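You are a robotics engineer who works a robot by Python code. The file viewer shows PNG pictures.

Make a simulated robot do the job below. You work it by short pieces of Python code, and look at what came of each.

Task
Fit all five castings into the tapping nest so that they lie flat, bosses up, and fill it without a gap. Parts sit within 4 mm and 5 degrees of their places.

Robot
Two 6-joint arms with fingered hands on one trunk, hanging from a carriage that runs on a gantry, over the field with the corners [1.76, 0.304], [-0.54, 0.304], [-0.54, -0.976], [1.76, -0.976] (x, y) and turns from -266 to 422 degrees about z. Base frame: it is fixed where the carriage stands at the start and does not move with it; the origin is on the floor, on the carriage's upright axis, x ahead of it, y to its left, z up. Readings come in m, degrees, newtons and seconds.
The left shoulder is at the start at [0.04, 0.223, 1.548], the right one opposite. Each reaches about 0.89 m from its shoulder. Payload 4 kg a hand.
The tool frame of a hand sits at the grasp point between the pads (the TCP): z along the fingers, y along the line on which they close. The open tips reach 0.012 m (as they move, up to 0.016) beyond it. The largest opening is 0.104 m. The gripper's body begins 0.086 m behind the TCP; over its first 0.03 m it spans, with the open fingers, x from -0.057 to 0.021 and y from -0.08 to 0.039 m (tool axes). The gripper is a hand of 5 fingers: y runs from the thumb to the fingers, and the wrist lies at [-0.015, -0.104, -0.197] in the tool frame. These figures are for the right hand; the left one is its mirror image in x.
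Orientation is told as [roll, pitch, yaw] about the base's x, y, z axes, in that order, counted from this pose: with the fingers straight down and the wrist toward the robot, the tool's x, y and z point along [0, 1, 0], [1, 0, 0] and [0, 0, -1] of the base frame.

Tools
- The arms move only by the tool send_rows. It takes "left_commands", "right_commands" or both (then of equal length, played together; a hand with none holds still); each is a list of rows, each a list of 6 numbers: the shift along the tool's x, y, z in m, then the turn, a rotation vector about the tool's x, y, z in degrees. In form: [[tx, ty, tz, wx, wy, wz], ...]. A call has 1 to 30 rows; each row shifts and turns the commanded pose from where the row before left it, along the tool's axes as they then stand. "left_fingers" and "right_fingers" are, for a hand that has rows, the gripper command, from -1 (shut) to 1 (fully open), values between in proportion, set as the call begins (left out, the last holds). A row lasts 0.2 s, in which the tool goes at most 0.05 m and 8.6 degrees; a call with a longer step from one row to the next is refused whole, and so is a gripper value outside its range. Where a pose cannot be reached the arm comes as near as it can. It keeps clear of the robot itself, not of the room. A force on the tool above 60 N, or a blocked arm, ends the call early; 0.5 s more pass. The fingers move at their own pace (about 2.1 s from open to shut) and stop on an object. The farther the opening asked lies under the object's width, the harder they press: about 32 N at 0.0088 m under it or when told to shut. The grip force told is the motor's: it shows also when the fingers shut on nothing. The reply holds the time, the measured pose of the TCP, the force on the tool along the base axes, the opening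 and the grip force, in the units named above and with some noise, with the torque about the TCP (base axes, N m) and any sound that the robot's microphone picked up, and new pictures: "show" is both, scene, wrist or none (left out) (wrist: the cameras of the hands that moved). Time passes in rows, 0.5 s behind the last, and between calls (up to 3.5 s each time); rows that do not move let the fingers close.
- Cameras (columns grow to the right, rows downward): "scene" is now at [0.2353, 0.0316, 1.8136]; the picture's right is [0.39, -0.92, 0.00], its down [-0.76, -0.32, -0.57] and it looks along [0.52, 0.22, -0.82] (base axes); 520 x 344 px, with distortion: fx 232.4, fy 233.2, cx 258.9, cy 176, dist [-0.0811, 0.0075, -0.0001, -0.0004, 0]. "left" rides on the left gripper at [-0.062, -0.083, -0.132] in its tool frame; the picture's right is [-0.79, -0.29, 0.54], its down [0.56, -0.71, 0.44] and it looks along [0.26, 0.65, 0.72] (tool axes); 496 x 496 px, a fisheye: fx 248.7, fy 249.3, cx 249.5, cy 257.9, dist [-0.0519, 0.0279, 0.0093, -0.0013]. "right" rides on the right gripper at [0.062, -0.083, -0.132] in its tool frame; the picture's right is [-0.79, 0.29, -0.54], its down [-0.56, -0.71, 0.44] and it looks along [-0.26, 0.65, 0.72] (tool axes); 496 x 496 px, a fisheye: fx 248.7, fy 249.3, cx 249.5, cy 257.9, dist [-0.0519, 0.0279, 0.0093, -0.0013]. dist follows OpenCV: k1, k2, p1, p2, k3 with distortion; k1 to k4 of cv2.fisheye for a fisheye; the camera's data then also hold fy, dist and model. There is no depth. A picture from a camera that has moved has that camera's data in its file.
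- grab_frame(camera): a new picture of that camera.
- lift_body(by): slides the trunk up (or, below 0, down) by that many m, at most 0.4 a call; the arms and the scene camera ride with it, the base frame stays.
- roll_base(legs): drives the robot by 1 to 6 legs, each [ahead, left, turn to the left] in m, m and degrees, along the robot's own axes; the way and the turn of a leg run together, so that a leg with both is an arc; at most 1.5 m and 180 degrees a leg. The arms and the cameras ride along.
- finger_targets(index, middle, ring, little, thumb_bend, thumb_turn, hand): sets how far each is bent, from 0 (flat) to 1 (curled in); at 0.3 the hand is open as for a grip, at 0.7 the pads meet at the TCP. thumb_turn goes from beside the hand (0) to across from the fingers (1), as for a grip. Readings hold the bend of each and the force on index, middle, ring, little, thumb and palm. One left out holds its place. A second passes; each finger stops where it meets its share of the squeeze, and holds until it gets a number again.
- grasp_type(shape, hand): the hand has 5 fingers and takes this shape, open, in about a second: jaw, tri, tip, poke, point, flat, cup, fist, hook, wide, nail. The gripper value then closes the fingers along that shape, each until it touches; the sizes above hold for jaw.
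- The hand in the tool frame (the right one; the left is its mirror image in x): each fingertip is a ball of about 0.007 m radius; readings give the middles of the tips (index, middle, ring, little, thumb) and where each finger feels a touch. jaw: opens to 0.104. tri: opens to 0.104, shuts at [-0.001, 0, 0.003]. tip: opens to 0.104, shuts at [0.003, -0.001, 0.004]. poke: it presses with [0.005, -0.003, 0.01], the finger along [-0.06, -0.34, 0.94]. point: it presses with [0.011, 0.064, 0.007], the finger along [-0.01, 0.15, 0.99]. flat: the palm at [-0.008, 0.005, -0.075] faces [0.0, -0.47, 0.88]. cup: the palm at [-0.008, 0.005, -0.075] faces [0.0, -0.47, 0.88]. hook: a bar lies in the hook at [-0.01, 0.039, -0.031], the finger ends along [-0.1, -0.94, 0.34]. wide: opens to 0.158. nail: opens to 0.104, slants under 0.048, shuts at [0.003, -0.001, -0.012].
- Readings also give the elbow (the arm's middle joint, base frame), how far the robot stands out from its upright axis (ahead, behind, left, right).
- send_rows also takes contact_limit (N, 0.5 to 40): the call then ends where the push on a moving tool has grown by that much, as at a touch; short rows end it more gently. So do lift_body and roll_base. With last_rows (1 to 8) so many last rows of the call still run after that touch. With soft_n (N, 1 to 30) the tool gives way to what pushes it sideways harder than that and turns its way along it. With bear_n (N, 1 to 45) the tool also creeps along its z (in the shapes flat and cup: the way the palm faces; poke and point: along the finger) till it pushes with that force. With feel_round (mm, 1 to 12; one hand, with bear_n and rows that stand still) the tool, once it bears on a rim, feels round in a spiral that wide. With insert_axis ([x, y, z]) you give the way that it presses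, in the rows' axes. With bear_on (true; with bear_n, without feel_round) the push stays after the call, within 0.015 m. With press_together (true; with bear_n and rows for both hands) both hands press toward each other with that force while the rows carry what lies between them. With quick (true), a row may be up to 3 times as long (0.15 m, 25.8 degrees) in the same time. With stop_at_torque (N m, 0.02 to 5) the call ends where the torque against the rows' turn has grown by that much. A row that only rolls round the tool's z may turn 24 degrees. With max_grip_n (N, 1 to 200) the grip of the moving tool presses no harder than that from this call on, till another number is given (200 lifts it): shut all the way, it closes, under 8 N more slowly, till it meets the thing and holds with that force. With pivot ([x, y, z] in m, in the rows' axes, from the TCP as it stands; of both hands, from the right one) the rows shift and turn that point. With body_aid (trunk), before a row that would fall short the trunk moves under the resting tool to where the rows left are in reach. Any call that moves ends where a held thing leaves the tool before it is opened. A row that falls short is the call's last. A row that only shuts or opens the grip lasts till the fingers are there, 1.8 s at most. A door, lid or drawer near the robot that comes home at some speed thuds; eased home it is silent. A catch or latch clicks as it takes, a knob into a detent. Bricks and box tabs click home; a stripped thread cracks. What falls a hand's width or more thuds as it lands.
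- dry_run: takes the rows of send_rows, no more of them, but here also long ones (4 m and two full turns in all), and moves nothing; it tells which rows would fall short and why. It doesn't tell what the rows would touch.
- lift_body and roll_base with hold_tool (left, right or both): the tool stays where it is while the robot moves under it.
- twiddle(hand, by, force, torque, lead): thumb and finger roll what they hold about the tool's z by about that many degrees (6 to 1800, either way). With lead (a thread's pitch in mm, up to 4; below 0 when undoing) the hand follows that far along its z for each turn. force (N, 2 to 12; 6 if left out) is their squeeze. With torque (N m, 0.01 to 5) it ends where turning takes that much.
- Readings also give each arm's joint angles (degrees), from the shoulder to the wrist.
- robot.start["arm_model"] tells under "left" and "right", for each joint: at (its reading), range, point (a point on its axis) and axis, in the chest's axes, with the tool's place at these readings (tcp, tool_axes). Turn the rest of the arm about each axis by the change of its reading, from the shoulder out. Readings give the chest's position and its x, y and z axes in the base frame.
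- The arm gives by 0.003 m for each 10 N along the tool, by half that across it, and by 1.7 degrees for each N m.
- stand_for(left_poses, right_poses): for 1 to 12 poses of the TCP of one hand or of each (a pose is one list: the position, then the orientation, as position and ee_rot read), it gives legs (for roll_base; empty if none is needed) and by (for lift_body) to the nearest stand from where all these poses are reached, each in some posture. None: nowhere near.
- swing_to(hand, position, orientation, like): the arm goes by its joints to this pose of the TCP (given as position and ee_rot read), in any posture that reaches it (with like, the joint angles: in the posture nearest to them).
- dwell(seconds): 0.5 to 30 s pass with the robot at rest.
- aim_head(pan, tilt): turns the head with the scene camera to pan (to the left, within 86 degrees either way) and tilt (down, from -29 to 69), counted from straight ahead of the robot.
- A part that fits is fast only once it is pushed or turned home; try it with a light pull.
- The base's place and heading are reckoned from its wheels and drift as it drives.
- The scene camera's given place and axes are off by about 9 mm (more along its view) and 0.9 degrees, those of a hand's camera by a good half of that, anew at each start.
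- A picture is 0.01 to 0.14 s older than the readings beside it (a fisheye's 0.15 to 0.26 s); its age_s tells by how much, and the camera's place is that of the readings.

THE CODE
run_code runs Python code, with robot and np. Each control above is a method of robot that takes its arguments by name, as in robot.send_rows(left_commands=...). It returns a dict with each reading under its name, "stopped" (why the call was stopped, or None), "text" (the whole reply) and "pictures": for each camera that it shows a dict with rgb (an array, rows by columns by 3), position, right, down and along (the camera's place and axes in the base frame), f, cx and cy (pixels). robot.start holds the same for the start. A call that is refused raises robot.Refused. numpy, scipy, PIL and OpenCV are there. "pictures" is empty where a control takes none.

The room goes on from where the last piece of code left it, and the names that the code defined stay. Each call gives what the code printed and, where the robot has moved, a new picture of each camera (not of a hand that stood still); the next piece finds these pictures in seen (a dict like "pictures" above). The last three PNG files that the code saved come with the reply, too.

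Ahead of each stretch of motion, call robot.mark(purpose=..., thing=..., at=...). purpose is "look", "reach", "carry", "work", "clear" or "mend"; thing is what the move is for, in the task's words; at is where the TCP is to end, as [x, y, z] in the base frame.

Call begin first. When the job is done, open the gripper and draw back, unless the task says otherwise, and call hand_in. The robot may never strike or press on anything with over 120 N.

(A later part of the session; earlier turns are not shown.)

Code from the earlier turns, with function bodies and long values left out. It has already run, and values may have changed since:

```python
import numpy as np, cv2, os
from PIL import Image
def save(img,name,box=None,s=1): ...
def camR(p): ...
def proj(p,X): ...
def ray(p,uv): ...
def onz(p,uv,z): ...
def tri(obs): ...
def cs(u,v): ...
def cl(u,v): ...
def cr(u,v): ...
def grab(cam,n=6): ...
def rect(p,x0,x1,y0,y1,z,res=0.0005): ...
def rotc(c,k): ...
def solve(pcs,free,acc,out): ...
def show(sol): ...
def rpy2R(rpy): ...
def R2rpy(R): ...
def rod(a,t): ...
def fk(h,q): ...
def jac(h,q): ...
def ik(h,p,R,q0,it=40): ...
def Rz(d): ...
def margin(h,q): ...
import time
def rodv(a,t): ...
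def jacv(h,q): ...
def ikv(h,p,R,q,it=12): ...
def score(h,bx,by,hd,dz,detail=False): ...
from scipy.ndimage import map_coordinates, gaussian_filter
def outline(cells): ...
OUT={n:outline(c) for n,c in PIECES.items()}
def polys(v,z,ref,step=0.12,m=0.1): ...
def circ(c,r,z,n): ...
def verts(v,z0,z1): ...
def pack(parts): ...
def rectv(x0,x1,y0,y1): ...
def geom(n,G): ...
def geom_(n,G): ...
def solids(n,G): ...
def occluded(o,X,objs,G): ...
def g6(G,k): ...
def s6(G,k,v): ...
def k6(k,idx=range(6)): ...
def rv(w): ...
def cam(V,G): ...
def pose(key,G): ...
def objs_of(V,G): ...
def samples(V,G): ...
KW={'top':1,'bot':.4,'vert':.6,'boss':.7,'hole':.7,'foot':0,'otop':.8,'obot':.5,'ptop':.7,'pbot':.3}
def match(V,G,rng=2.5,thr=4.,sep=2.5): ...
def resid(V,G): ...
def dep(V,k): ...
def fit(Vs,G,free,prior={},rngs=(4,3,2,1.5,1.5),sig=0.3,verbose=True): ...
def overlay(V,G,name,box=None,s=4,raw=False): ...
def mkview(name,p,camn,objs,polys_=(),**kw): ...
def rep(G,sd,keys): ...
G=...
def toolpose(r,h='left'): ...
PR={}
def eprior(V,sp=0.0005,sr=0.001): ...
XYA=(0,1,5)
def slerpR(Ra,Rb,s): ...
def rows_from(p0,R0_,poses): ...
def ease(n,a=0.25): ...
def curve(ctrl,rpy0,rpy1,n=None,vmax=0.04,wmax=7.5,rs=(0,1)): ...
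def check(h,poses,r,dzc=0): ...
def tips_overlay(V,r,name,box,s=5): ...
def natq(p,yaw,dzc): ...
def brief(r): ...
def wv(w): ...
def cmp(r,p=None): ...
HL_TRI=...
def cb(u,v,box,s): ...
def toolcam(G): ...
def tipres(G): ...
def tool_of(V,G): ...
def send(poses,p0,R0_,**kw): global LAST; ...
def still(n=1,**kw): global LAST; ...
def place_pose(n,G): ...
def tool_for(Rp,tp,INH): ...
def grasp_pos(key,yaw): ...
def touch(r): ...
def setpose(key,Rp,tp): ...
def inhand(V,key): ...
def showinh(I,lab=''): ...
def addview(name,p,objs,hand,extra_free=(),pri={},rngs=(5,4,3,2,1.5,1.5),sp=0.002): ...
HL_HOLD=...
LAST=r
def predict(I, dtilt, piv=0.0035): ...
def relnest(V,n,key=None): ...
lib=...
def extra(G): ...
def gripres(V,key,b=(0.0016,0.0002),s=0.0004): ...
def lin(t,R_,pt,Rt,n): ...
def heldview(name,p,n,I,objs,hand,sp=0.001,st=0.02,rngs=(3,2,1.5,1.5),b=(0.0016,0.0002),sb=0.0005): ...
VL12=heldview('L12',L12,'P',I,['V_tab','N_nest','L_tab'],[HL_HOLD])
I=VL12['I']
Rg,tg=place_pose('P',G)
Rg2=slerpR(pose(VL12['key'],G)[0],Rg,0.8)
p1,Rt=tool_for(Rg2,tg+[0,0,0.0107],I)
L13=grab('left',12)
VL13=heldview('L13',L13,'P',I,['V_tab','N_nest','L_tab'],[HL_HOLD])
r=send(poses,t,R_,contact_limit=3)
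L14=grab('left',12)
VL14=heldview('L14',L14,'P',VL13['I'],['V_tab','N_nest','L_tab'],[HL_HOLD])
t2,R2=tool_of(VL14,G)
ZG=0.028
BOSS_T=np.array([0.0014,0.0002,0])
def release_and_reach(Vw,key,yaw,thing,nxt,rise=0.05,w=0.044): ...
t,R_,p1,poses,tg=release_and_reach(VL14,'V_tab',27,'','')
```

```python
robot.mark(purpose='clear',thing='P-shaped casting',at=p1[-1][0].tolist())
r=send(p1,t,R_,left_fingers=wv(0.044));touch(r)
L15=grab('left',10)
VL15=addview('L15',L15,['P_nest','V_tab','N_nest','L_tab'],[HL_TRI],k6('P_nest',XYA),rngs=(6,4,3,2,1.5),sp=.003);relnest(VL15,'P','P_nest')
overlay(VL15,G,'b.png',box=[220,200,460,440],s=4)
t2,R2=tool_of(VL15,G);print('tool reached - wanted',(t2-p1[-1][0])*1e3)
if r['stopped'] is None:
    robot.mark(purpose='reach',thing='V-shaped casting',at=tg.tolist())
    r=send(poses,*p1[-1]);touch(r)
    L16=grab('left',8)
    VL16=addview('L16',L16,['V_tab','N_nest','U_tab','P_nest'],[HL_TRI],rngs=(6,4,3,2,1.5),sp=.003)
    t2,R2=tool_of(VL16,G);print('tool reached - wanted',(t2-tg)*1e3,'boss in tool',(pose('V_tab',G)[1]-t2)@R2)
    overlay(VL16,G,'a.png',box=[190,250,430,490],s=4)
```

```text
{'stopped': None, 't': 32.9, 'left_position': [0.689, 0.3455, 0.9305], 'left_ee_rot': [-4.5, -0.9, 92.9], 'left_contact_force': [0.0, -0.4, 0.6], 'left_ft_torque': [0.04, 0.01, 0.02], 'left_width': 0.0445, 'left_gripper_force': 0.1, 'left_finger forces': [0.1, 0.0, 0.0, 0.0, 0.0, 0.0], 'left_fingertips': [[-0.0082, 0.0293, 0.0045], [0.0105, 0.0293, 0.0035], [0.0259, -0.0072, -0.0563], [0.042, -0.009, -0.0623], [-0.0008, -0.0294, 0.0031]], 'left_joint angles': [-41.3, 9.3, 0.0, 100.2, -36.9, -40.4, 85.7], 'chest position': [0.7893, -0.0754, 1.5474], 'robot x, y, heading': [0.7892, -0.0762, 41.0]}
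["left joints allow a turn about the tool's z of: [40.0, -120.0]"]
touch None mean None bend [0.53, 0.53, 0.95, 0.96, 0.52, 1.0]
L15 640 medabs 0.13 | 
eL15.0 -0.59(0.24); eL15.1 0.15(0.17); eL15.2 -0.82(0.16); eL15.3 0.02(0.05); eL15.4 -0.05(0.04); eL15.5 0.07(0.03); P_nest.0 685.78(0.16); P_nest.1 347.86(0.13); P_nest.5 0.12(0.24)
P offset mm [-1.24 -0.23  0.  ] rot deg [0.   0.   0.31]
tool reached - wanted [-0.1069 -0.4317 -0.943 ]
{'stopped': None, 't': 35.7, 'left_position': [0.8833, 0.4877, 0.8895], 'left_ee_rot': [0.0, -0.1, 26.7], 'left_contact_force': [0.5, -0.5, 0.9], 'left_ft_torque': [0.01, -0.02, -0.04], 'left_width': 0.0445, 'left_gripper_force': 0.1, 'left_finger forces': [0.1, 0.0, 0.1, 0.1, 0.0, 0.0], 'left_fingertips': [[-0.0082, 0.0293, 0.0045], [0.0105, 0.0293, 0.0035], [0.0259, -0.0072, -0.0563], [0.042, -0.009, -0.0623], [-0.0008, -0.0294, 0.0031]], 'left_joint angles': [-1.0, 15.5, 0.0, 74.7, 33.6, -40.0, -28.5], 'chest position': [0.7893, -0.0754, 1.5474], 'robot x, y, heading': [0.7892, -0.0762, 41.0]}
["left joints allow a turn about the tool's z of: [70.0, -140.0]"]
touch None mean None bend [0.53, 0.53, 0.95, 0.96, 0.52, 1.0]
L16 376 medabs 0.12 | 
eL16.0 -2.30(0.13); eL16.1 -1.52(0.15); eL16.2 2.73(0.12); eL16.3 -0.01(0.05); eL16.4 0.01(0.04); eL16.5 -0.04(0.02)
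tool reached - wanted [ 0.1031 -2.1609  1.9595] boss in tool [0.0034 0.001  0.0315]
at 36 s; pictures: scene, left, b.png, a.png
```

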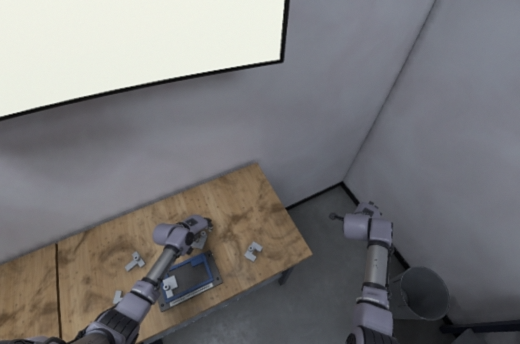

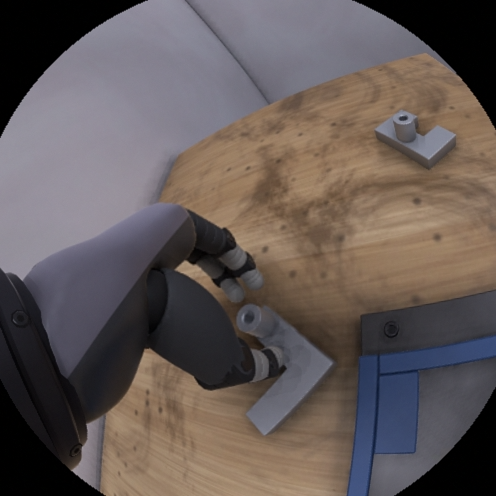

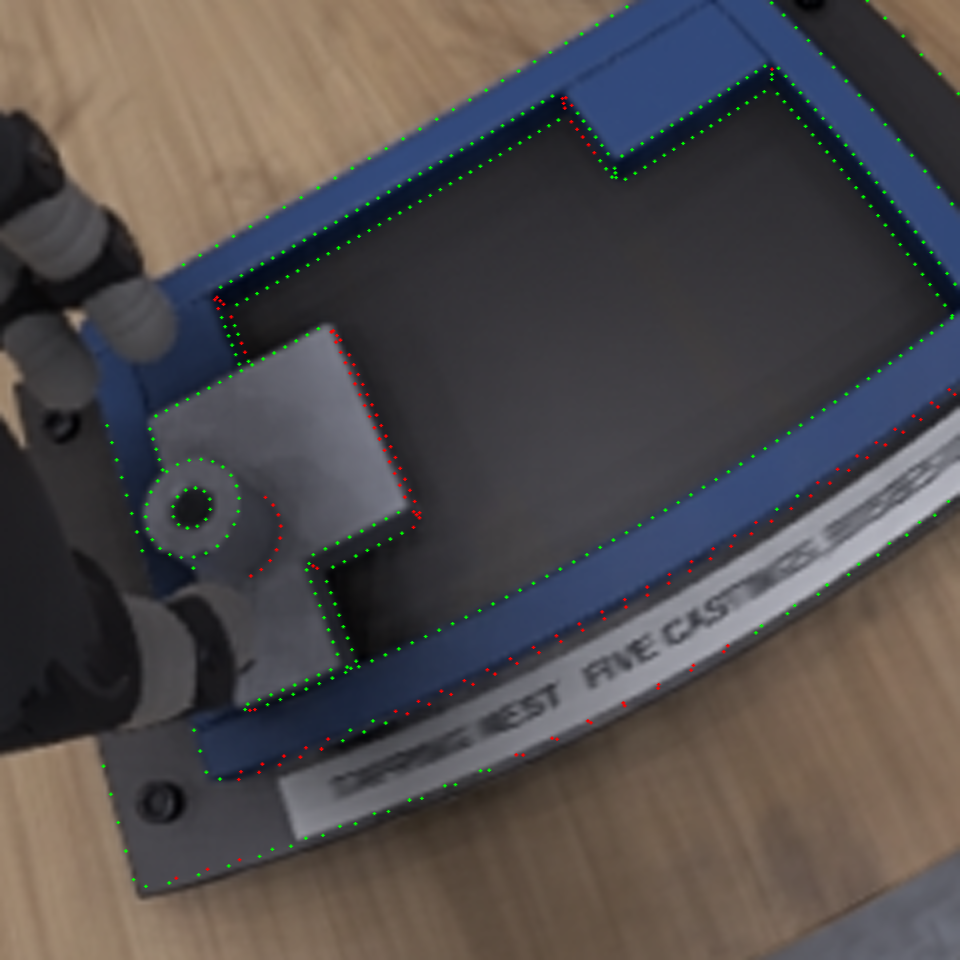

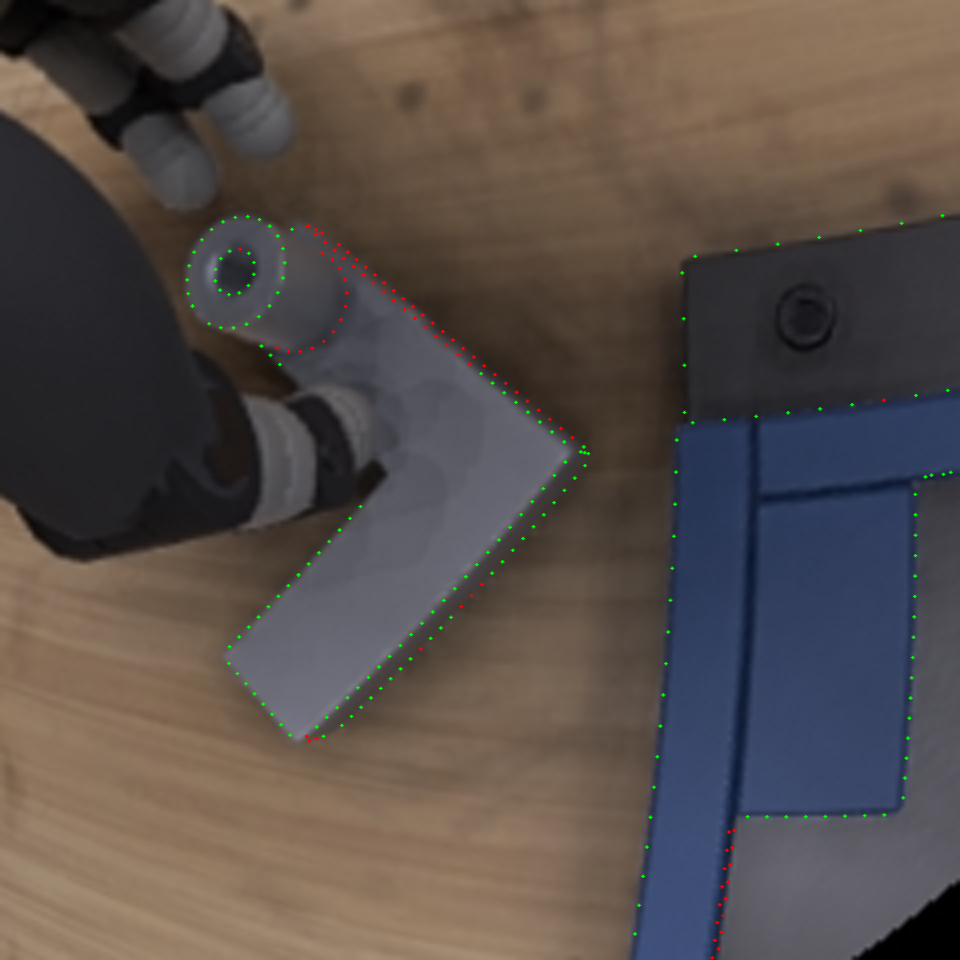

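```python
def close_on(Vw,key,n=9,grip=10):
    t,R_=tool_of(Vw,G);b=(pose(key,G)[1]-t)@R_;d=b-(BOSS_T+[0,0,ZG]);print('shift',d*1e3)
    p=t+R_@d;r=send([(p,R_)]*n,t,R_,left_fingers=-1,max_grip_n=grip);touch(r);return r
r=close_on(VL16,'V_tab')
L17=grab('left',8);s6(G,'V_tab_h',g6(G,'V_tab'))
VL17=addview('L17',L17,['V_tab_h','N_nest','U_tab'],[HL_HOLD],k6('V_tab_h',XYA),sp=.003);I0=inhand(VL17,'V_tab_h');showinh(I0)
overlay(VL17,G,'b.png',box=[190,260,370,440],s=5)
if r['left_gripper_force']>6 and min(r['left_finger forces'][i] for i in(0,1,4))>2:
    t,R_=tool_of(VL17,G)
    robot.mark(purpose='carry',thing='V-shaped casting into the tapping nest',at=[0.831,0.372,0.90])
    r=send([(t+[0,0,z],R_) for z in(0.004,0.012)],t,R_);touch(r)
    L18=grab('left',10);VL18=heldview('L18',L18,'V',predict(I0,(0,-3)),['N_nest','U_tab'],[HL_HOLD],st=0.08,rngs=(6,4,3,2,1.5,1.5))
    overlay(VL18,G,'a.png',box=[190,260,370,440],s=5)
```

```text
shift [1.9523 0.8174 3.464 ]
{'stopped': None, 't': 38.0, 'left_position': [0.8823, 0.4903, 0.8864], 'left_ee_rot': [0.1, 0.0, 26.9], 'left_contact_force': [-0.5, -0.6, 0.7], 'left_ft_torque': [0.01, -0.01, 0.0], 'left_width': 0.0138, 'left_gripper_force': 6.2, 'left_finger forces': [2.1, 2.6, 0.1, 0.0, 4.8, 0.0], 'left_fingertips': [[-0.0074, 0.0119, 0.0031], [0.0093, 0.0124, 0.0043], [0.0252, -0.007, -0.0601], [0.0417, -0.0094, -0.0645], [0.0003, -0.0151, 0.0025]], 'left_joint angles': [-0.5, 15.5, 0.0, 73.6, 33.9, -39.5, -29.1], 'chest position': [0.7893, -0.0754, 1.5474], 'robot x, y, heading': [0.7892, -0.0762, 41.0]}
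["left joints allow a turn about the tool's z of: [70.0, -140.0]"]
touch [[-0.0037, 0.0082, 0.0035], [0.0057, 0.0081, 0.0037], None, None, [0.0001, -0.0099, 0.0032]] mean [-0.01, 0.01, 0.07] bend [0.67, 0.66, 0.98, 0.99, 0.64, 1.0]
L17 357 medabs 0.13 | 
eL17.0 -1.87(0.14); eL17.1 -1.08(0.15); eL17.2 0.77(0.15); eL17.3 0.01(0.05); eL17.4 0.02(0.04); eL17.5 0.05(0.03); V_tab_h.0 880.47(0.13); V_tab_h.1 491.67(0.18); V_tab_h.5 51.32(0.17)
 in hand mm [ 1.97 -0.37 25.46] tilt(x,y comp of up) deg [ 0.06 -0.01] yaw 65.5
{'stopped': None, 't': 38.9, 'left_position': [0.8829, 0.4911, 0.8976], 'left_ee_rot': [0.2, 0.0, 26.9], 'left_contact_force': [0.7, -0.4, -1.4], 'left_ft_torque': [0.04, -0.06, 0.04], 'left_width': 0.0116, 'left_gripper_force': 7.1, 'left_finger forces': [2.9, 3.6, 0.0, 0.1, 6.0, 0.0], 'left_fingertips': [[-0.0064, 0.0109, 0.0041], [0.0097, 0.0113, 0.0031], [0.0271, -0.0047, -0.065], [0.0428, -0.008, -0.0699], [-0.0001, -0.0159, 0.0032]], 'left_joint angles': [-1.5, 15.9, 0.0, 76.6, 32.9, -41.0, -27.2], 'chest position': [0.7892, -0.0754, 1.5474], 'robot x, y, heading': [0.7892, -0.0762, 41.0]}
["left joints allow a turn about the tool's z of: [70.0, -150.0]"]
touch [[-0.0026, 0.0079, 0.0046], [0.0056, 0.0081, 0.0034], None, None, [0.0003, -0.0097, 0.0027]] mean None bend [0.67, 0.67, 1.0, 1.0, 0.64, 1.0]
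L18 344 medabs 0.13 | 
eL18.0 -0.44(0.19); eL18.1 -0.27(0.22); eL18.2 -1.88(0.21); eL18.3 0.01(0.08); eL18.4 0.00(0.06); eL18.5 0.02(0.03); V_free_L18.0 882.44(0.17); V_free_L18.1 492.09(0.47); V_free_L18.2 869.51(0.54); V_free_L18.3 2.75(0.99); V_free_L18.4 -2.86(0.48); V_free_L18.5 52.39(0.30)
L18 in hand mm [ 2.28  0.93 26.79] tilt(x,y comp of up) deg [-1.15 -3.68] yaw 64.44
at 39 s; pictures: scene, left, b.png, a.png
```

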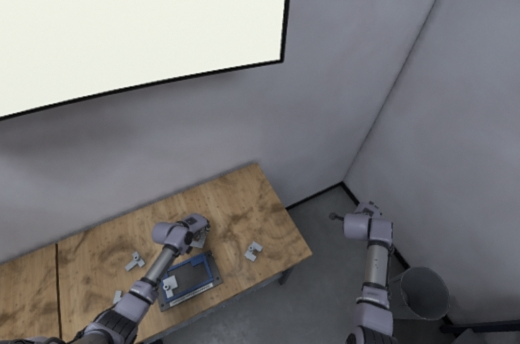

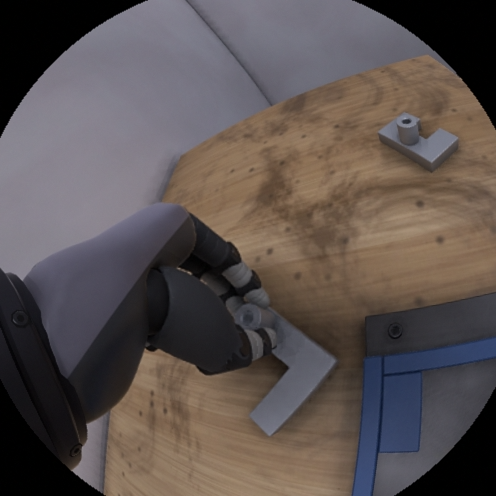

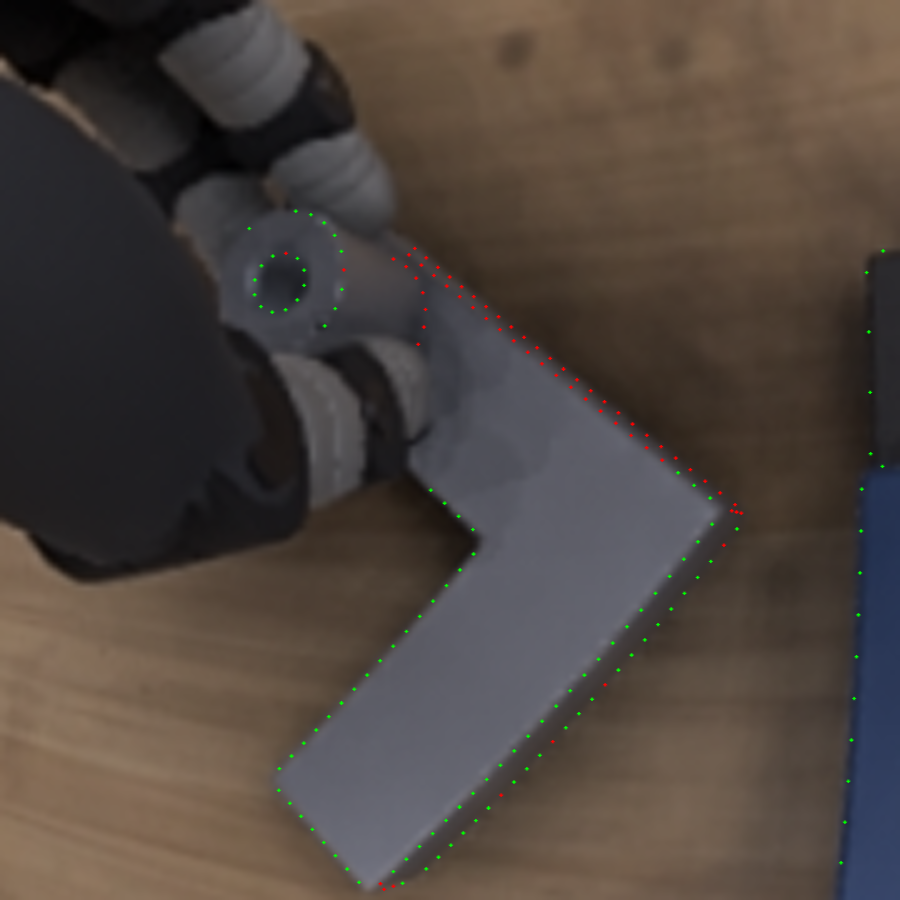

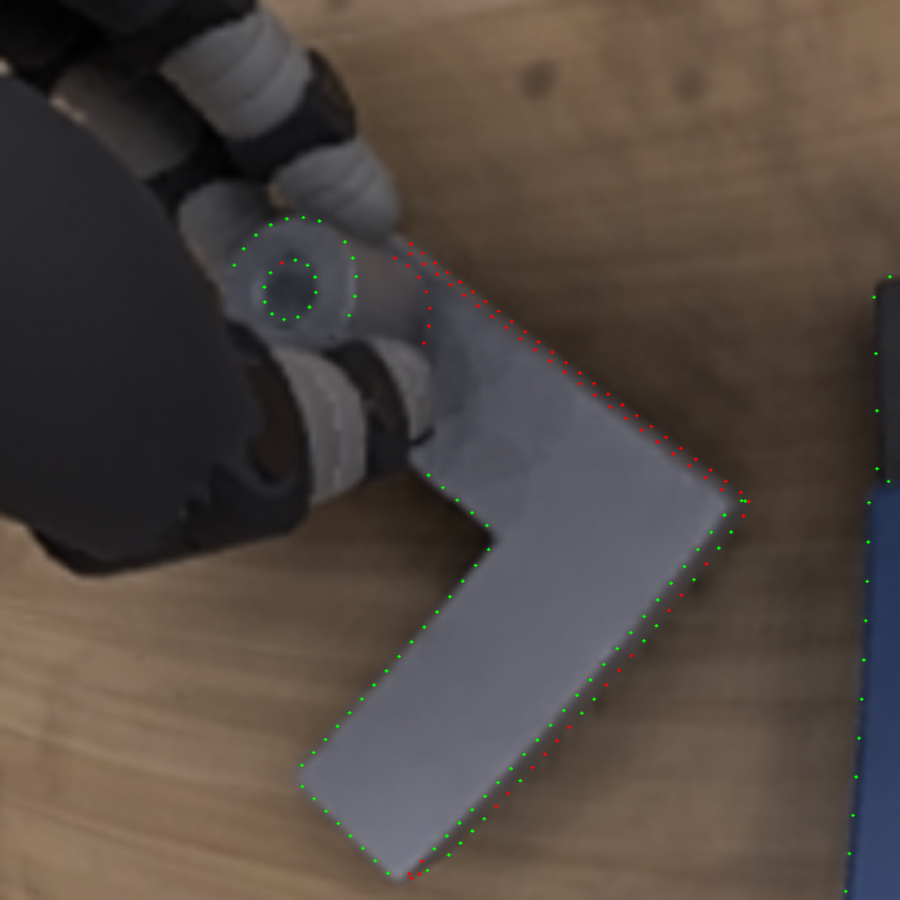

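```python
t,R_=tool_of(VL17,G);t=t+[0,0,0.012]
Ip=predict(VL18['I'],(-0.3,-2.8));showinh(Ip)
Rg,tg=place_pose('V',G);pt,Rt=tool_for(Rg,tg+[0,0,0.021],Ip);print(pt,R2rpy(Rt))
poses=curve([t,t+[0,0,0.07],[pt[0],pt[1],pt[2]+0.035],pt],R2rpy(R_),R2rpy(Rt),vmax=0.03,wmax=8,rs=(0.1,1));poses+=[poses[-1]]
check('left',poses,LAST);print(np.array([p for p,_ in poses]))
r=send(poses,t,R_);touch(r)
L19=grab('left',12);cmp(r,L19)
VL19=heldview('L19',L19,'V',Ip,['N_nest','U_tab','P_nest'],[HL_HOLD],st=0.08,rngs=(8,6,4,3,2,1.5,1.5));relnest(VL19,'V')
t2,R2=tool_of(VL19,G);print('tool reached - wanted',(t2-pt)*1e3,R2rpy(R2)-R2rpy(Rt))
overlay(VL19,G,'a.png',box=[170,260,380,470],s=5)
```

```text
in hand mm [ 2.4   2.06 26.68] tilt(x,y comp of up) deg [-1.44 -6.45] yaw 64.39
[0.8329 0.3717 0.9201] [-1.4539  6.4649 64.2093]
left n 9 ok True min margin 24.9 sv 0.086 maxstep 10.8 end q [-21.   2.  97. -12. -48.  31.]
[[0.8813 0.4892 0.9087]
 [0.8771 0.4789 0.9297]
 [0.8693 0.4599 0.9428]
 [0.8602 0.4379 0.9482]
 [0.8508 0.4153 0.948 ]
 [0.8417 0.3932 0.9426]
 [0.8341 0.3748 0.9295]
 [0.8329 0.3717 0.9201]
 [0.8329 0.3717 0.9201]]
{'stopped': None, 't': 40.9, 'left_position': [0.836, 0.3696, 0.9207], 'left_ee_rot': [-1.5, 6.6, 64.2], 'left_contact_force': [0.2, 1.1, -1.5], 'left_ft_torque': [0.09, 0.0, -0.02], 'left_width': 0.0116, 'left_gripper_force': 10.1, 'left_finger forces': [4.2, 5.2, 0.0, 0.1, 8.3, 0.0], 'left_fingertips': [[-0.0059, 0.0108, 0.0036], [0.0095, 0.0122, 0.0046], [0.0268, -0.0043, -0.0659], [0.0425, -0.0082, -0.0704], [-0.0003, -0.0149, 0.0019]], 'left_joint angles': [-20.4, 1.5, 0.0, 96.9, -12.5, -48.6, 30.4], 'chest position': [0.7894, -0.0755, 1.5474], 'robot x, y, heading': [0.7892, -0.0762, 41.0]}
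["left joints allow a turn about the tool's z of: [170.0, -150.0]"]
touch [[-0.003, 0.0084, 0.0037], [0.0064, 0.0083, 0.005], None, None, [0.0001, -0.0098, 0.0032]] mean None bend [0.67, 0.67, 1.0, 1.0, 0.65, 1.0]
read [0.836  0.3696 0.9207] fk-read [-0.4  0.8 -0.7] [ 0.05  0.01 -0.11] cam-read [0.9 2.1 0.1] [ 0.   -0.   -0.11]
L19 598 medabs 0.14 | 
eL19.0 -3.03(0.19); eL19.1 -0.67(0.25); eL19.2 1.00(0.10); eL19.3 0.03(0.07); eL19.4 0.04(0.04); eL19.5 0.05(0.02); V_free_L19.0 832.03(0.33); V_free_L19.1 368.77(0.41); V_free_L19.2 894.00(0.48); V_free_L19.3 -6.79(0.93); V_free_L19.4 -0.94(0.56); V_free_L19.5 89.61(0.22)
L19 in hand mm [ 1.19  0.48 27.97] tilt(x,y comp of up) deg [ 2.35 -0.89] yaw 64.76
V offset mm [ 1.13 -2.81 21.72] rot deg [-6.78 -0.97 -0.2 ]
tool reached - wanted [ 0.7851 -0.6926  1.7883] [ 0.007   0.1295 -0.0658]
at 41 s; pictures: scene, left, a.png
```

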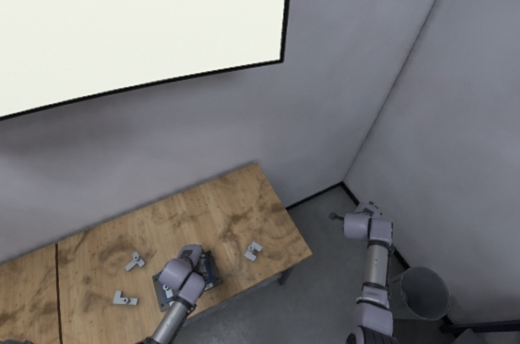

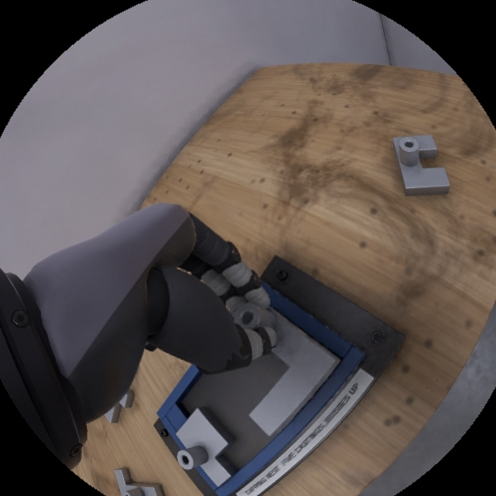

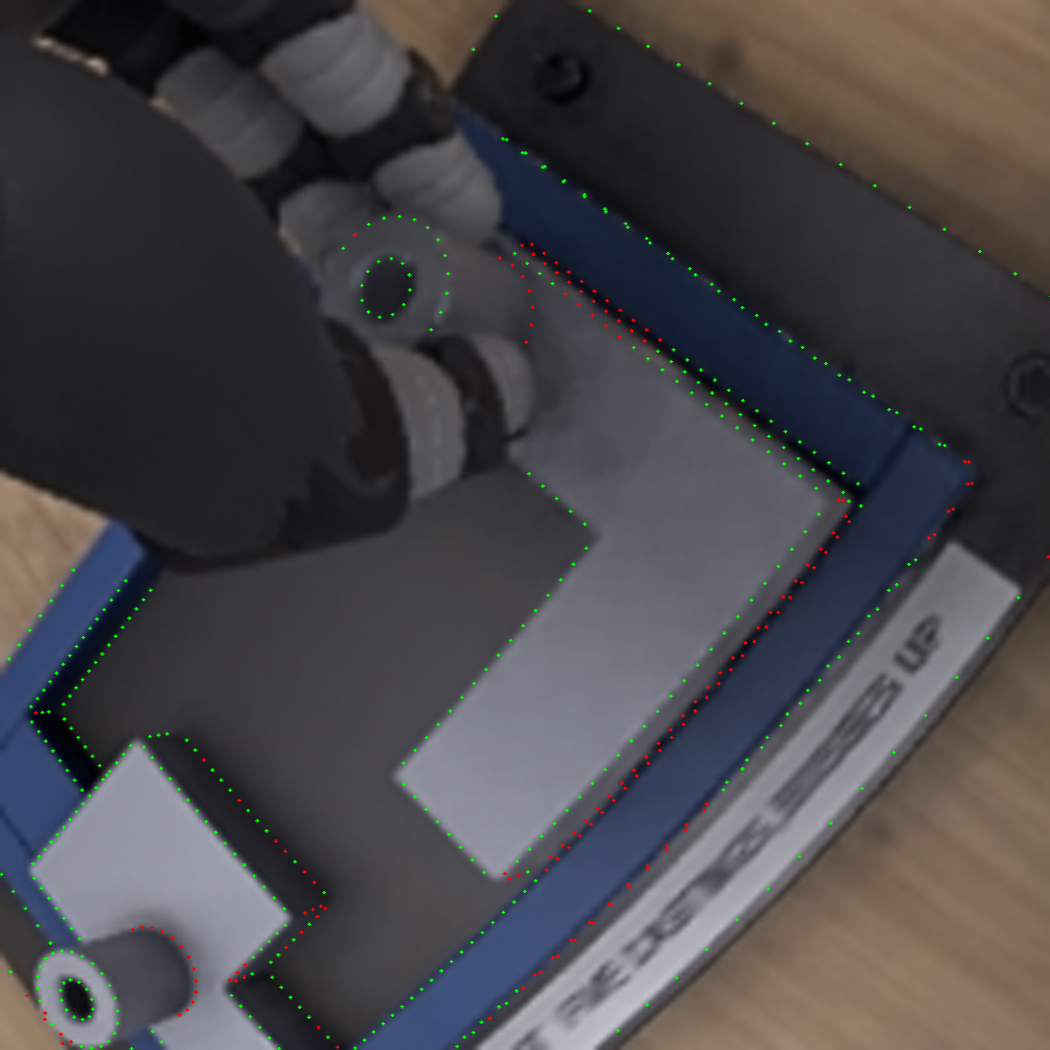

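```python
def gripres(V,key,b=(0.0016,0.0002),s=0.0004,z=None,sz=0.0005):
    def f(G):
        t,R_=tool_of(V,G);Rp,tp=pose(key,G);h0=(z if z else 0.028)-0.0035;c=(tp+Rp[:,2]*h0-t)@R_
        return np.r_[(c[:2]-b)/s,[(c[2]-0.0035)/sz] if z else []]
    return f
def cost(V,key):
    V2=dict(V);V2['M']={key:V['M'][key]};r=resid(V2,G);return len(r),round(float(np.sqrt(np.mean(np.minimum(r*r,.5)))),3)
print('L17',cost(VL17,'V_tab_h'))
for V in(VL18,VL19):
  key=V['key']
  for z,sz in((0.0258,0.0001),(0.0265,0.0001),(0.0275,0.0001),(0.0262,0.0005)):
    I=VL18['I'];t,R_=tool_of(V,G);setpose(key,R_@I[0],t+R_@I[1])
    sd=fit([V],G,k6(key),{},rngs=(2,1.5,1.5),extra=gripres(V,key,(0.0017,-0.0003),0.0007,z,sz),verbose=False);print(z,cost(V,key),end=' ');showinh(inhand(V,key))
    if V is VL19:relnest(V,'V')
def enh(p,box,s,name):
    im=p['rgbf'][box[1]:box[3],box[0]:box[2]];lo,hi=np.percentile(im,(1,99));im=np.clip((im-lo)/(hi-lo),0,1)**0.8*255
    return cv2.resize(im.astype(np.uint8),None,fx=s,fy=s,interpolation=cv2.INTER_CUBIC)
Image.fromarray(np.hstack([enh(p,[225,290,350,445],4,'') for p in(L17,L18,L19)])).save('b.png')
overlay(VL19,G,'a.png',box=[210,280,370,450],s=6)
```

```text
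L17 (97, 0.241)
0.0258 (88, 0.276)  in hand mm [ 2.53  1.15 25.72] tilt(x,y comp of up) deg [-1.99 -5.08] yaw 64.47
0.0265 (91, 0.264)  in hand mm [ 2.44  1.02 26.44] tilt(x,y comp of up) deg [-1.52 -4.26] yaw 64.45
0.0275 (92, 0.252)  in hand mm [ 2.44  0.85 27.45] tilt(x,y comp of up) deg [-0.92 -3.29] yaw 64.43
0.0262 (90, 0.266)  in hand mm [ 2.44  1.02 26.4 ] tilt(x,y comp of up) deg [-1.53 -4.27] yaw 64.44
0.0258 (79, 0.419)  in hand mm [ 2.66  1.21 25.76] tilt(x,y comp of up) deg [-1.88 -3.98] yaw 63.6
V offset mm [ 0.18 -1.28 23.8 ] rot deg [-2.15  1.54  0.75]
0.0265 (79, 0.397)  in hand mm [ 2.35  1.03 26.49] tilt(x,y comp of up) deg [-0.73 -2.85] yaw 63.73
V offset mm [ 0.36 -1.66 23.1 ] rot deg [-3.68  1.    0.66]
0.0275 (96, 0.312)  in hand mm [ 0.92  0.43 27.49] tilt(x,y comp of up) deg [ 2.65 -0.96] yaw 64.85
V offset mm [ 1.37 -2.92 22.21] rot deg [-6.84 -1.28 -0.27]
0.0262 (92, 0.366)  in hand mm [ 1.33  0.68 26.82] tilt(x,y comp of up) deg [ 1.51 -1.95] yaw 64.57
V offset mm [ 1.12 -2.45 22.84] rot deg [-5.46 -0.66 -0.07]
at 41 s; pictures: b.png, a.png
```

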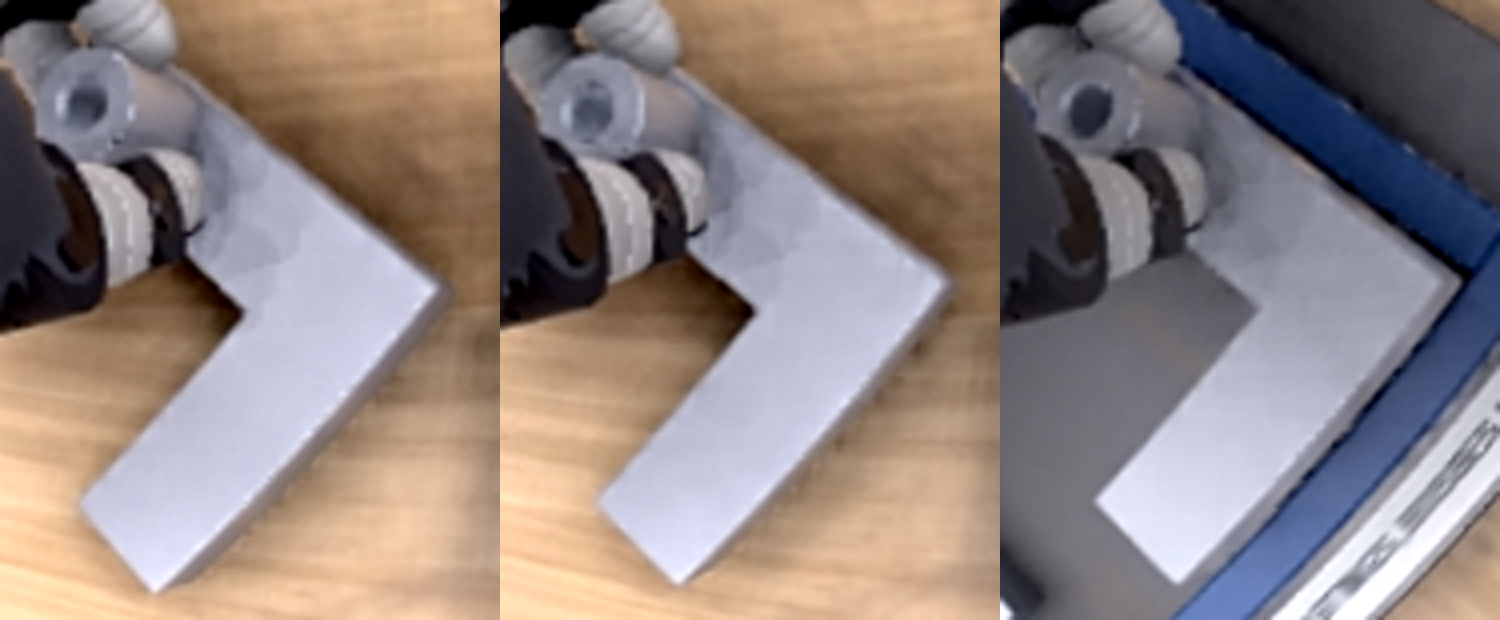

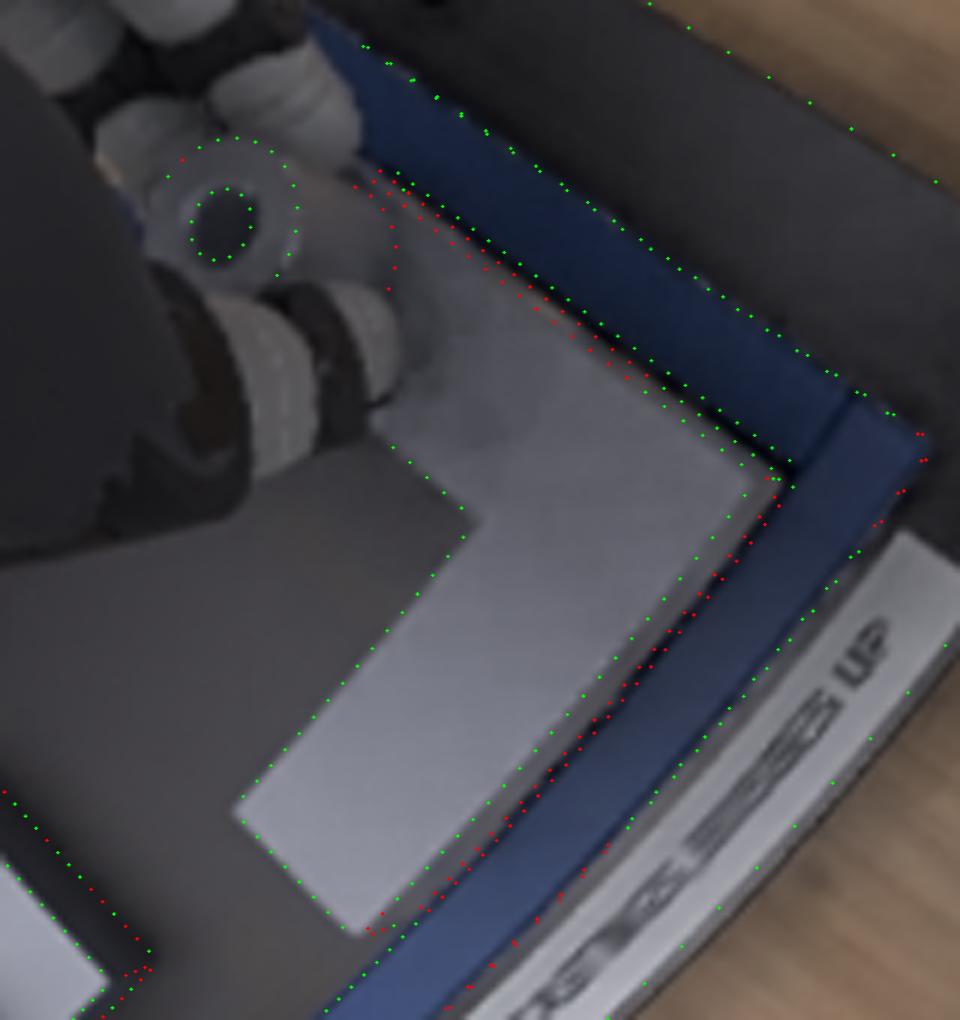

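```python
lib2=r'''
from scipy.special import ndtr
from scipy.ndimage import spline_filter
SIG=0.65
def match2(V,G,rng=1.5,**kw):
    sm=samples(V,G);M={}
    if 'spl2' not in V:
        img=300*(V['p']['rgbf']/255)**0.85;V['spl2']=[spline_filter(img[...,ch].astype(float),3) for ch in range(3)]
    keys=list(sm);vis=[sm[k]['vis']&(sm[k]['kind']!='foot') for k in keys]
    alluv=np.vstack([sm[k]['uv'][v] for k,v in zip(keys,vis)]);alln=np.vstack([sm[k]['n'][v] for k,v in zip(keys,vis)])
    allo=np.concatenate([[i]*v.sum() for i,v in enumerate(vis)]);allk=np.concatenate([sm[k]['kind'][v] for k,v in zip(keys,vis)])
    W=3.0+max(0,rng-1);ts=np.arange(-W,W+.01,0.5);ds=np.arange(-rng-.2,rng+.21,0.1);win=np.exp(-.5*(ts/(W*.8))**2)
    for io,k in enumerate(keys):
        s=sm[k];w=np.array([KW[a] for a in s['kind']]);idx=np.where(s['vis']&(w>0))[0]
        if not len(idx):continue
        uv=s['uv'][idx];n=s['n'][idx];tg=np.c_[n[:,1],-n[:,0]];prof=0
        for o in(-1,0,1):
            pts=uv[:,None]+ts[None,:,None]*n[:,None]+o*tg[:,None]*np.where(s['kind'][idx]=='hole',.3,.9)[:,None,None]
            prof=prof+np.stack([map_coordinates(sp,[pts[...,1],pts[...,0]],order=3,prefilter=False,mode='nearest') for sp in V['spl2']],-1)/3
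        off=np.zeros(len(idx));wt=np.zeros(len(idx))
        for a in range(len(idx)):
            d=alluv-uv[a];dt=np.abs(d@tg[a]);cs_=alln@n[a];m=np.where((dt<4)&(np.abs(cs_)>0.8)&(np.abs(d@n[a])<W+4))[0]
            E=[(0.,True)];kd=s['kind'][idx[a]]
            for j in m[np.argsort(dt[m])]:
                if allo[j]==io and allk[j]==kd and abs(d[j]@n[a])<2:continue
                dj=d[j]@alln[j]/cs_[j]
                if abs(dj)<W+1.2 and all(abs(dj-e[0])>0.45 for e in E):E.append((dj,allo[j]==io))
            B=np.stack([ndtr((ts[None]-e[0]-(ds[:,None] if e[1] else 0*ds[:,None]))/SIG) for e in E]+[np.ones((len(ds),len(ts))),np.tile(ts/10,(len(ds),1))],-1)*win[None,:,None]
            y=prof[a]*win[:,None];lam=np.diag([0.01]*len(E)+[1e-9,0.02]);BT=B.transpose(0,2,1)
            co=np.linalg.solve(BT@B+lam,BT@y);c=((B@co-y)**2).sum((1,2))+np.einsum('dkc,k->d',co**2,np.diag(lam))
            nz=c.min()/6+12;cc=c/nz+(ds/(rng*.8))**2;j=cc.argmin()
            if j<2 or j>len(ds)-3:continue
            cv=(c[j-2]+c[j+2]-2*c[j])/0.04/2/nz
            if cv<=2:continue
            c1=c[j-1:j+2];off[a]=ds[j]+np.clip(0.05*(c1[0]-c1[2])/max(c1[0]+c1[2]-2*c1[1],1e-9),-.2,.2)
            wt[a]=0.3/np.sqrt(0.3**2+1/cv)/np.sqrt(sum(e[1] and abs(e[0])<3 for e in E))
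        ok=wt>0
        M[k]=dict(idx=idx[ok],uv=(uv+off[:,None]*n)[ok],n=n[ok],w=(w[idx]*wt)[ok]*V.get('w',1),off=off[ok],kind=s['kind'][idx][ok])
    V['M']=M
match1=match
def match(V,G,rng=2.5):
    return match1(V,G,rng) if rng>1.6 else match2(V,G,rng)
'''
exec(lib);exec(lib2);KW['bot']=0.7
t0=time.time()
sd=fit([VL17],G,VL17['e']+k6('V_tab_h',XYA),{**PR,**{k:(0,.003) for k in VL17['e'][:3]}},rngs=(1.5,1.2,1.0));showinh(inhand(VL17,'V_tab_h'));print(cost(VL17,'V_tab_h'),time.time()-t0)
I18=VL18['I']
for V in(VL18,VL19):
  key=V['key']
  for z,sz in((0.0262,0.0005),(0.0262,0.005)):
    t,R_=tool_of(V,G);setpose(key,R_@I18[0],t+R_@I18[1])
    sd=fit([V],G,V['e']+k6(key),{**PR,**{k:(0,.003) for k in V['e'][:3]}},rngs=(1.5,1.2,1.0,1.0),extra=gripres(V,key,(0.0017,-0.0003),0.0007,z,sz),verbose=False);print(z,cost(V,key),end=' ');showinh(inhand(V,key));rep(G,sd,k6(key))
    if V is VL19:relnest(V,'V')
overlay(VL19,G,'a.png',box=[210,280,370,450],s=6)
```

```text
L17 415 medabs 0.14 | 
 in hand mm [ 1.93 -0.4  25.44] tilt(x,y comp of up) deg [ 0.06 -0.01] yaw 65.49
(139, 0.175) 0.8352537155151367
0.0262 (147, 0.203)  in hand mm [ 2.09  0.76 26.45] tilt(x,y comp of up) deg [-0.22 -3.95] yaw 64.68
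V_free_L18.0 882.49(0.17); V_free_L18.1 491.89(0.32); V_free_L18.2 869.74(0.50); V_free_L18.3 2.02(0.78); V_free_L18.4 -3.54(0.41); V_free_L18.5 52.11(0.23)
0.0262 (144, 0.196)  in hand mm [ 2.22  0.6  28.07] tilt(x,y comp of up) deg [-0.05 -2.67] yaw 64.68
V_free_L18.0 882.29(0.19); V_free_L18.1 491.93(0.33); V_free_L18.2 868.12(0.70); V_free_L18.3 1.29(0.83); V_free_L18.4 -2.48(0.52); V_free_L18.5 52.14(0.22)
0.0262 (151, 0.288)  in hand mm [ 1.47  0.68 26.48] tilt(x,y comp of up) deg [ 0.68 -2.62] yaw 64.48
V_free_L19.0 831.81(0.22); V_free_L19.1 369.32(0.21); V_free_L19.2 895.42(0.43); V_free_L19.3 -4.53(0.65); V_free_L19.4 -0.23(0.44); V_free_L19.5 89.78(0.22)
V offset mm [ 0.91 -2.26 23.14] rot deg [-4.53 -0.25 -0.03]
0.0262 (154, 0.195)  in hand mm [ 1.48  0.56 28.25] tilt(x,y comp of up) deg [ 1.9  -0.81] yaw 64.48
V_free_L19.0 831.71(0.23); V_free_L19.1 369.02(0.23); V_free_L19.2 893.68(0.56); V_free_L19.3 -6.69(0.63); V_free_L19.4 -0.54(0.44); V_free_L19.5 89.86(0.20)
V offset mm [ 0.81 -2.57 21.4 ] rot deg [-6.69 -0.56  0.04]
at 41 s; pictures: a.png
```

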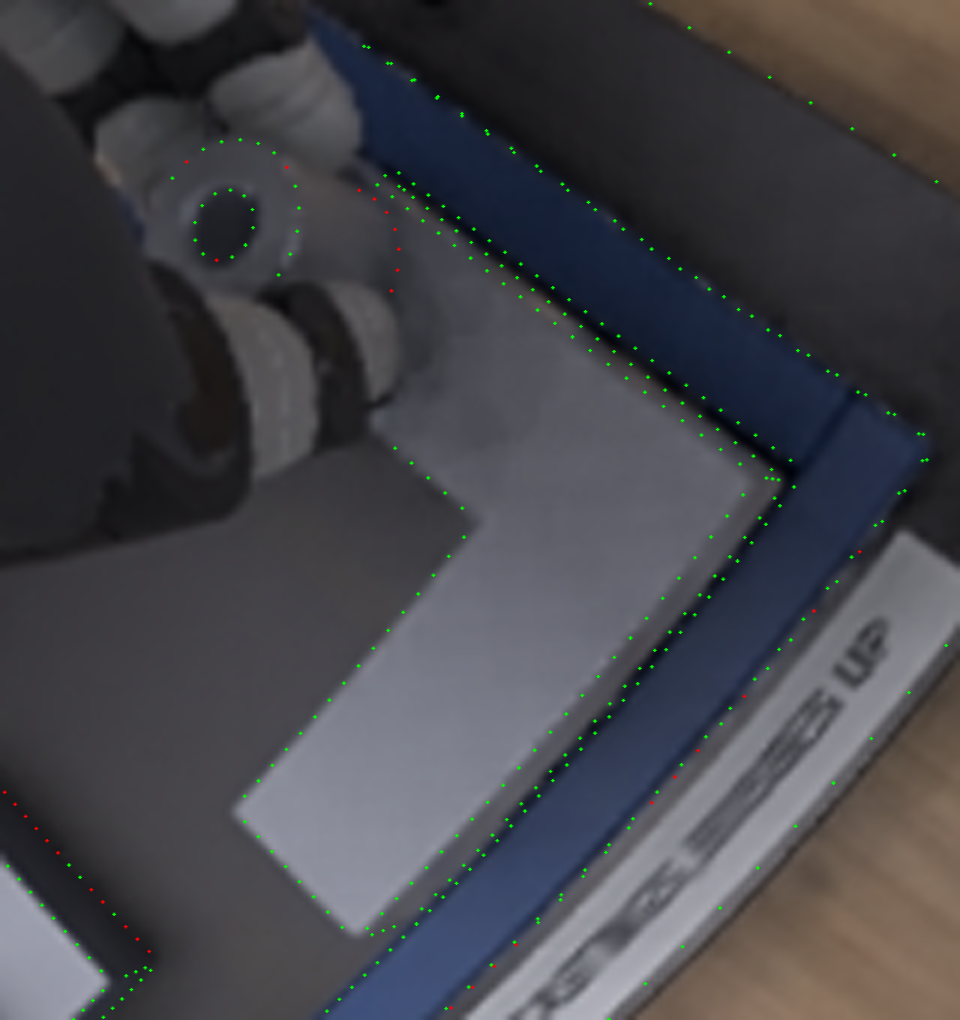

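```python
V=VL19;key=V['key']
sd=fit([V],G,V['e']+k6(key),{**PR,**{k:(0,.003) for k in V['e'][:3]}},rngs=(1.2,1.0),extra=gripres(V,key,(0.0017,-0.0003),0.0007,0.0271,0.0003),verbose=False);I=inhand(V,key);showinh(I);relnest(V,'V')
def heldview(name,p,n,I,objs,hand,sz=0.0007,st=0.02,rngs=(3,2,1.5,1.2,1.0),b=(0.0016,0.0),sb=0.0007):
    key=n+'_free_'+name;V=mkview(name,p,'cl',objs,hand)
    e=eprior(V,0.001,0.0015);pe={k:(0,.003) for k in e[:3]}
    fit([V],G,e,{**PR,**pe},rngs=(6,4,3,2),verbose=False)
    t,R_=tool_of(V,G);setpose(key,R_@I[0],t+R_@I[1])
    V['objs']=objs+[key]
    pri={k:(G[k],s) for k,s in zip(k6(key),(.005,.005,.005,st,st,0.1))}
    sd=fit([V],G,e+k6(key),{**PR,**pe,**pri},rngs=rngs,extra=gripres(V,key,b,sb,I[1][2],sz));rep(G,sd,e+k6(key));V['e']=e;V['key']=key
    V['I']=inhand(V,key);showinh(V['I'],name);return V
def corners(V,n,key=None):
    Rg,tg=place_pose(n,G);Rp,tp=pose(key or V['key'],G);Rn,tn=pose('N_nest',G);ref,off=OUT[n];v=np.c_[ref*G['c']-off*G['g'],np.zeros(len(ref))]
    a=(v@Rg.T+tg-tn)@Rn;d=((v@Rp.T+tp)-(v@Rg.T+tg))@Rn
    for p_,q_ in zip(a,d):print('  corner (%.0f,%.0f) off'%(p_[0]/G['c']+3.5,p_[1]/G['c']+2),np.round(q_*1e3,1))
t,R_=tool_of(V,G);Rg,tg=place_pose('V',G);pt,Rt=tool_for(Rg,tg+[0,0,0.0135],I);print(pt-t,R2rpy(Rt))
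poses=lin(t,R_,pt,Rt,2);poses+=[poses[-1]]
r=send(poses,t,R_);touch(r)
L20=grab('left',12)
VL20=heldview('L20',L20,'V',I,['N_nest','U_tab','P_nest'],[HL_HOLD]);relnest(VL20,'V');corners(VL20,'V')
t2,R2=tool_of(VL20,G);print('tool reached - wanted',(t2-pt)*1e3,R2rpy(R2)-R2rpy(Rt))
overlay(VL20,G,'a.png',box=[210,280,370,450],s=6)
```

```text
in hand mm [ 1.31  0.61 27.18] tilt(x,y comp of up) deg [ 2.08 -1.56] yaw 64.62
V offset mm [ 1.02 -2.48 22.46] rot deg [-6.09 -1.05 -0.08]
[-0.0005 -0.0004 -0.0089] [ 2.0789  1.5573 64.4728]
{'stopped': None, 't': 41.6, 'left_position': [0.8358, 0.3721, 0.9101], 'left_ee_rot': [2.1, 1.6, 64.3], 'left_contact_force': [-0.4, 0.4, -1.9], 'left_ft_torque': [0.06, -0.03, 0.0], 'left_width': 0.0116, 'left_gripper_force': 9.9, 'left_finger forces': [4.2, 5.2, 0.1, 0.0, 8.4, 0.1], 'left_fingertips': [[-0.0059, 0.0108, 0.0036], [0.0095, 0.0122, 0.0046], [0.0268, -0.0043, -0.0659], [0.0425, -0.0082, -0.0704], [-0.0003, -0.0149, 0.0019]], 'left_joint angles': [-21.1, -0.9, 0.0, 92.4, -23.7, -41.0, 35.8], 'chest position': [0.7893, -0.0755, 1.5474], 'robot x, y, heading': [0.7892, -0.0762, 41.0]}
["left joints allow a turn about the tool's z of: [190.0, -140.0]"]
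touch [[-0.0024, 0.0081, 0.0034], [0.0071, 0.008, 0.0047], None, None, [0.0001, -0.0102, 0.003]] mean None bend [0.67, 0.67, 1.0, 1.0, 0.65, 1.0]
L20 759 medabs 0.13 | 
eL20.0 -1.16(0.17); eL20.1 0.87(0.23); eL20.2 1.94(0.12); eL20.3 -0.09(0.07); eL20.4 -0.08(0.03); eL20.5 0.04(0.02); V_free_L20.0 832.39(0.22); V_free_L20.1 373.25(0.21); V_free_L20.2 885.32(0.44); V_free_L20.3 0.68(0.53); V_free_L20.4 0.48(0.41); V_free_L20.5 89.82(0.20)
L20 in hand mm [ 1.42  0.86 27.34] tilt(x,y comp of up) deg [ 1.23 -2.25] yaw 64.58
V offset mm [ 1.49  1.66 13.05] rot deg [0.67 0.48 0.  ]
  corner (7,0) off [ 1.5  1.7 12.3]
  corner (7,3) off [ 1.5  1.7 13.1]
  corner (6,3) off [ 1.5  1.7 13.3]
  corner (6,1) off [ 1.5  1.7 12.7]
  corner (4,1) off [ 1.5  1.7 13.1]
  corner (4,0) off [ 1.5  1.7 12.8]
tool reached - wanted [ 1.4897  1.5406 -0.2805] [-0.1317  0.2918  0.0042]
at 42 s; pictures: scene, left, a.png
```

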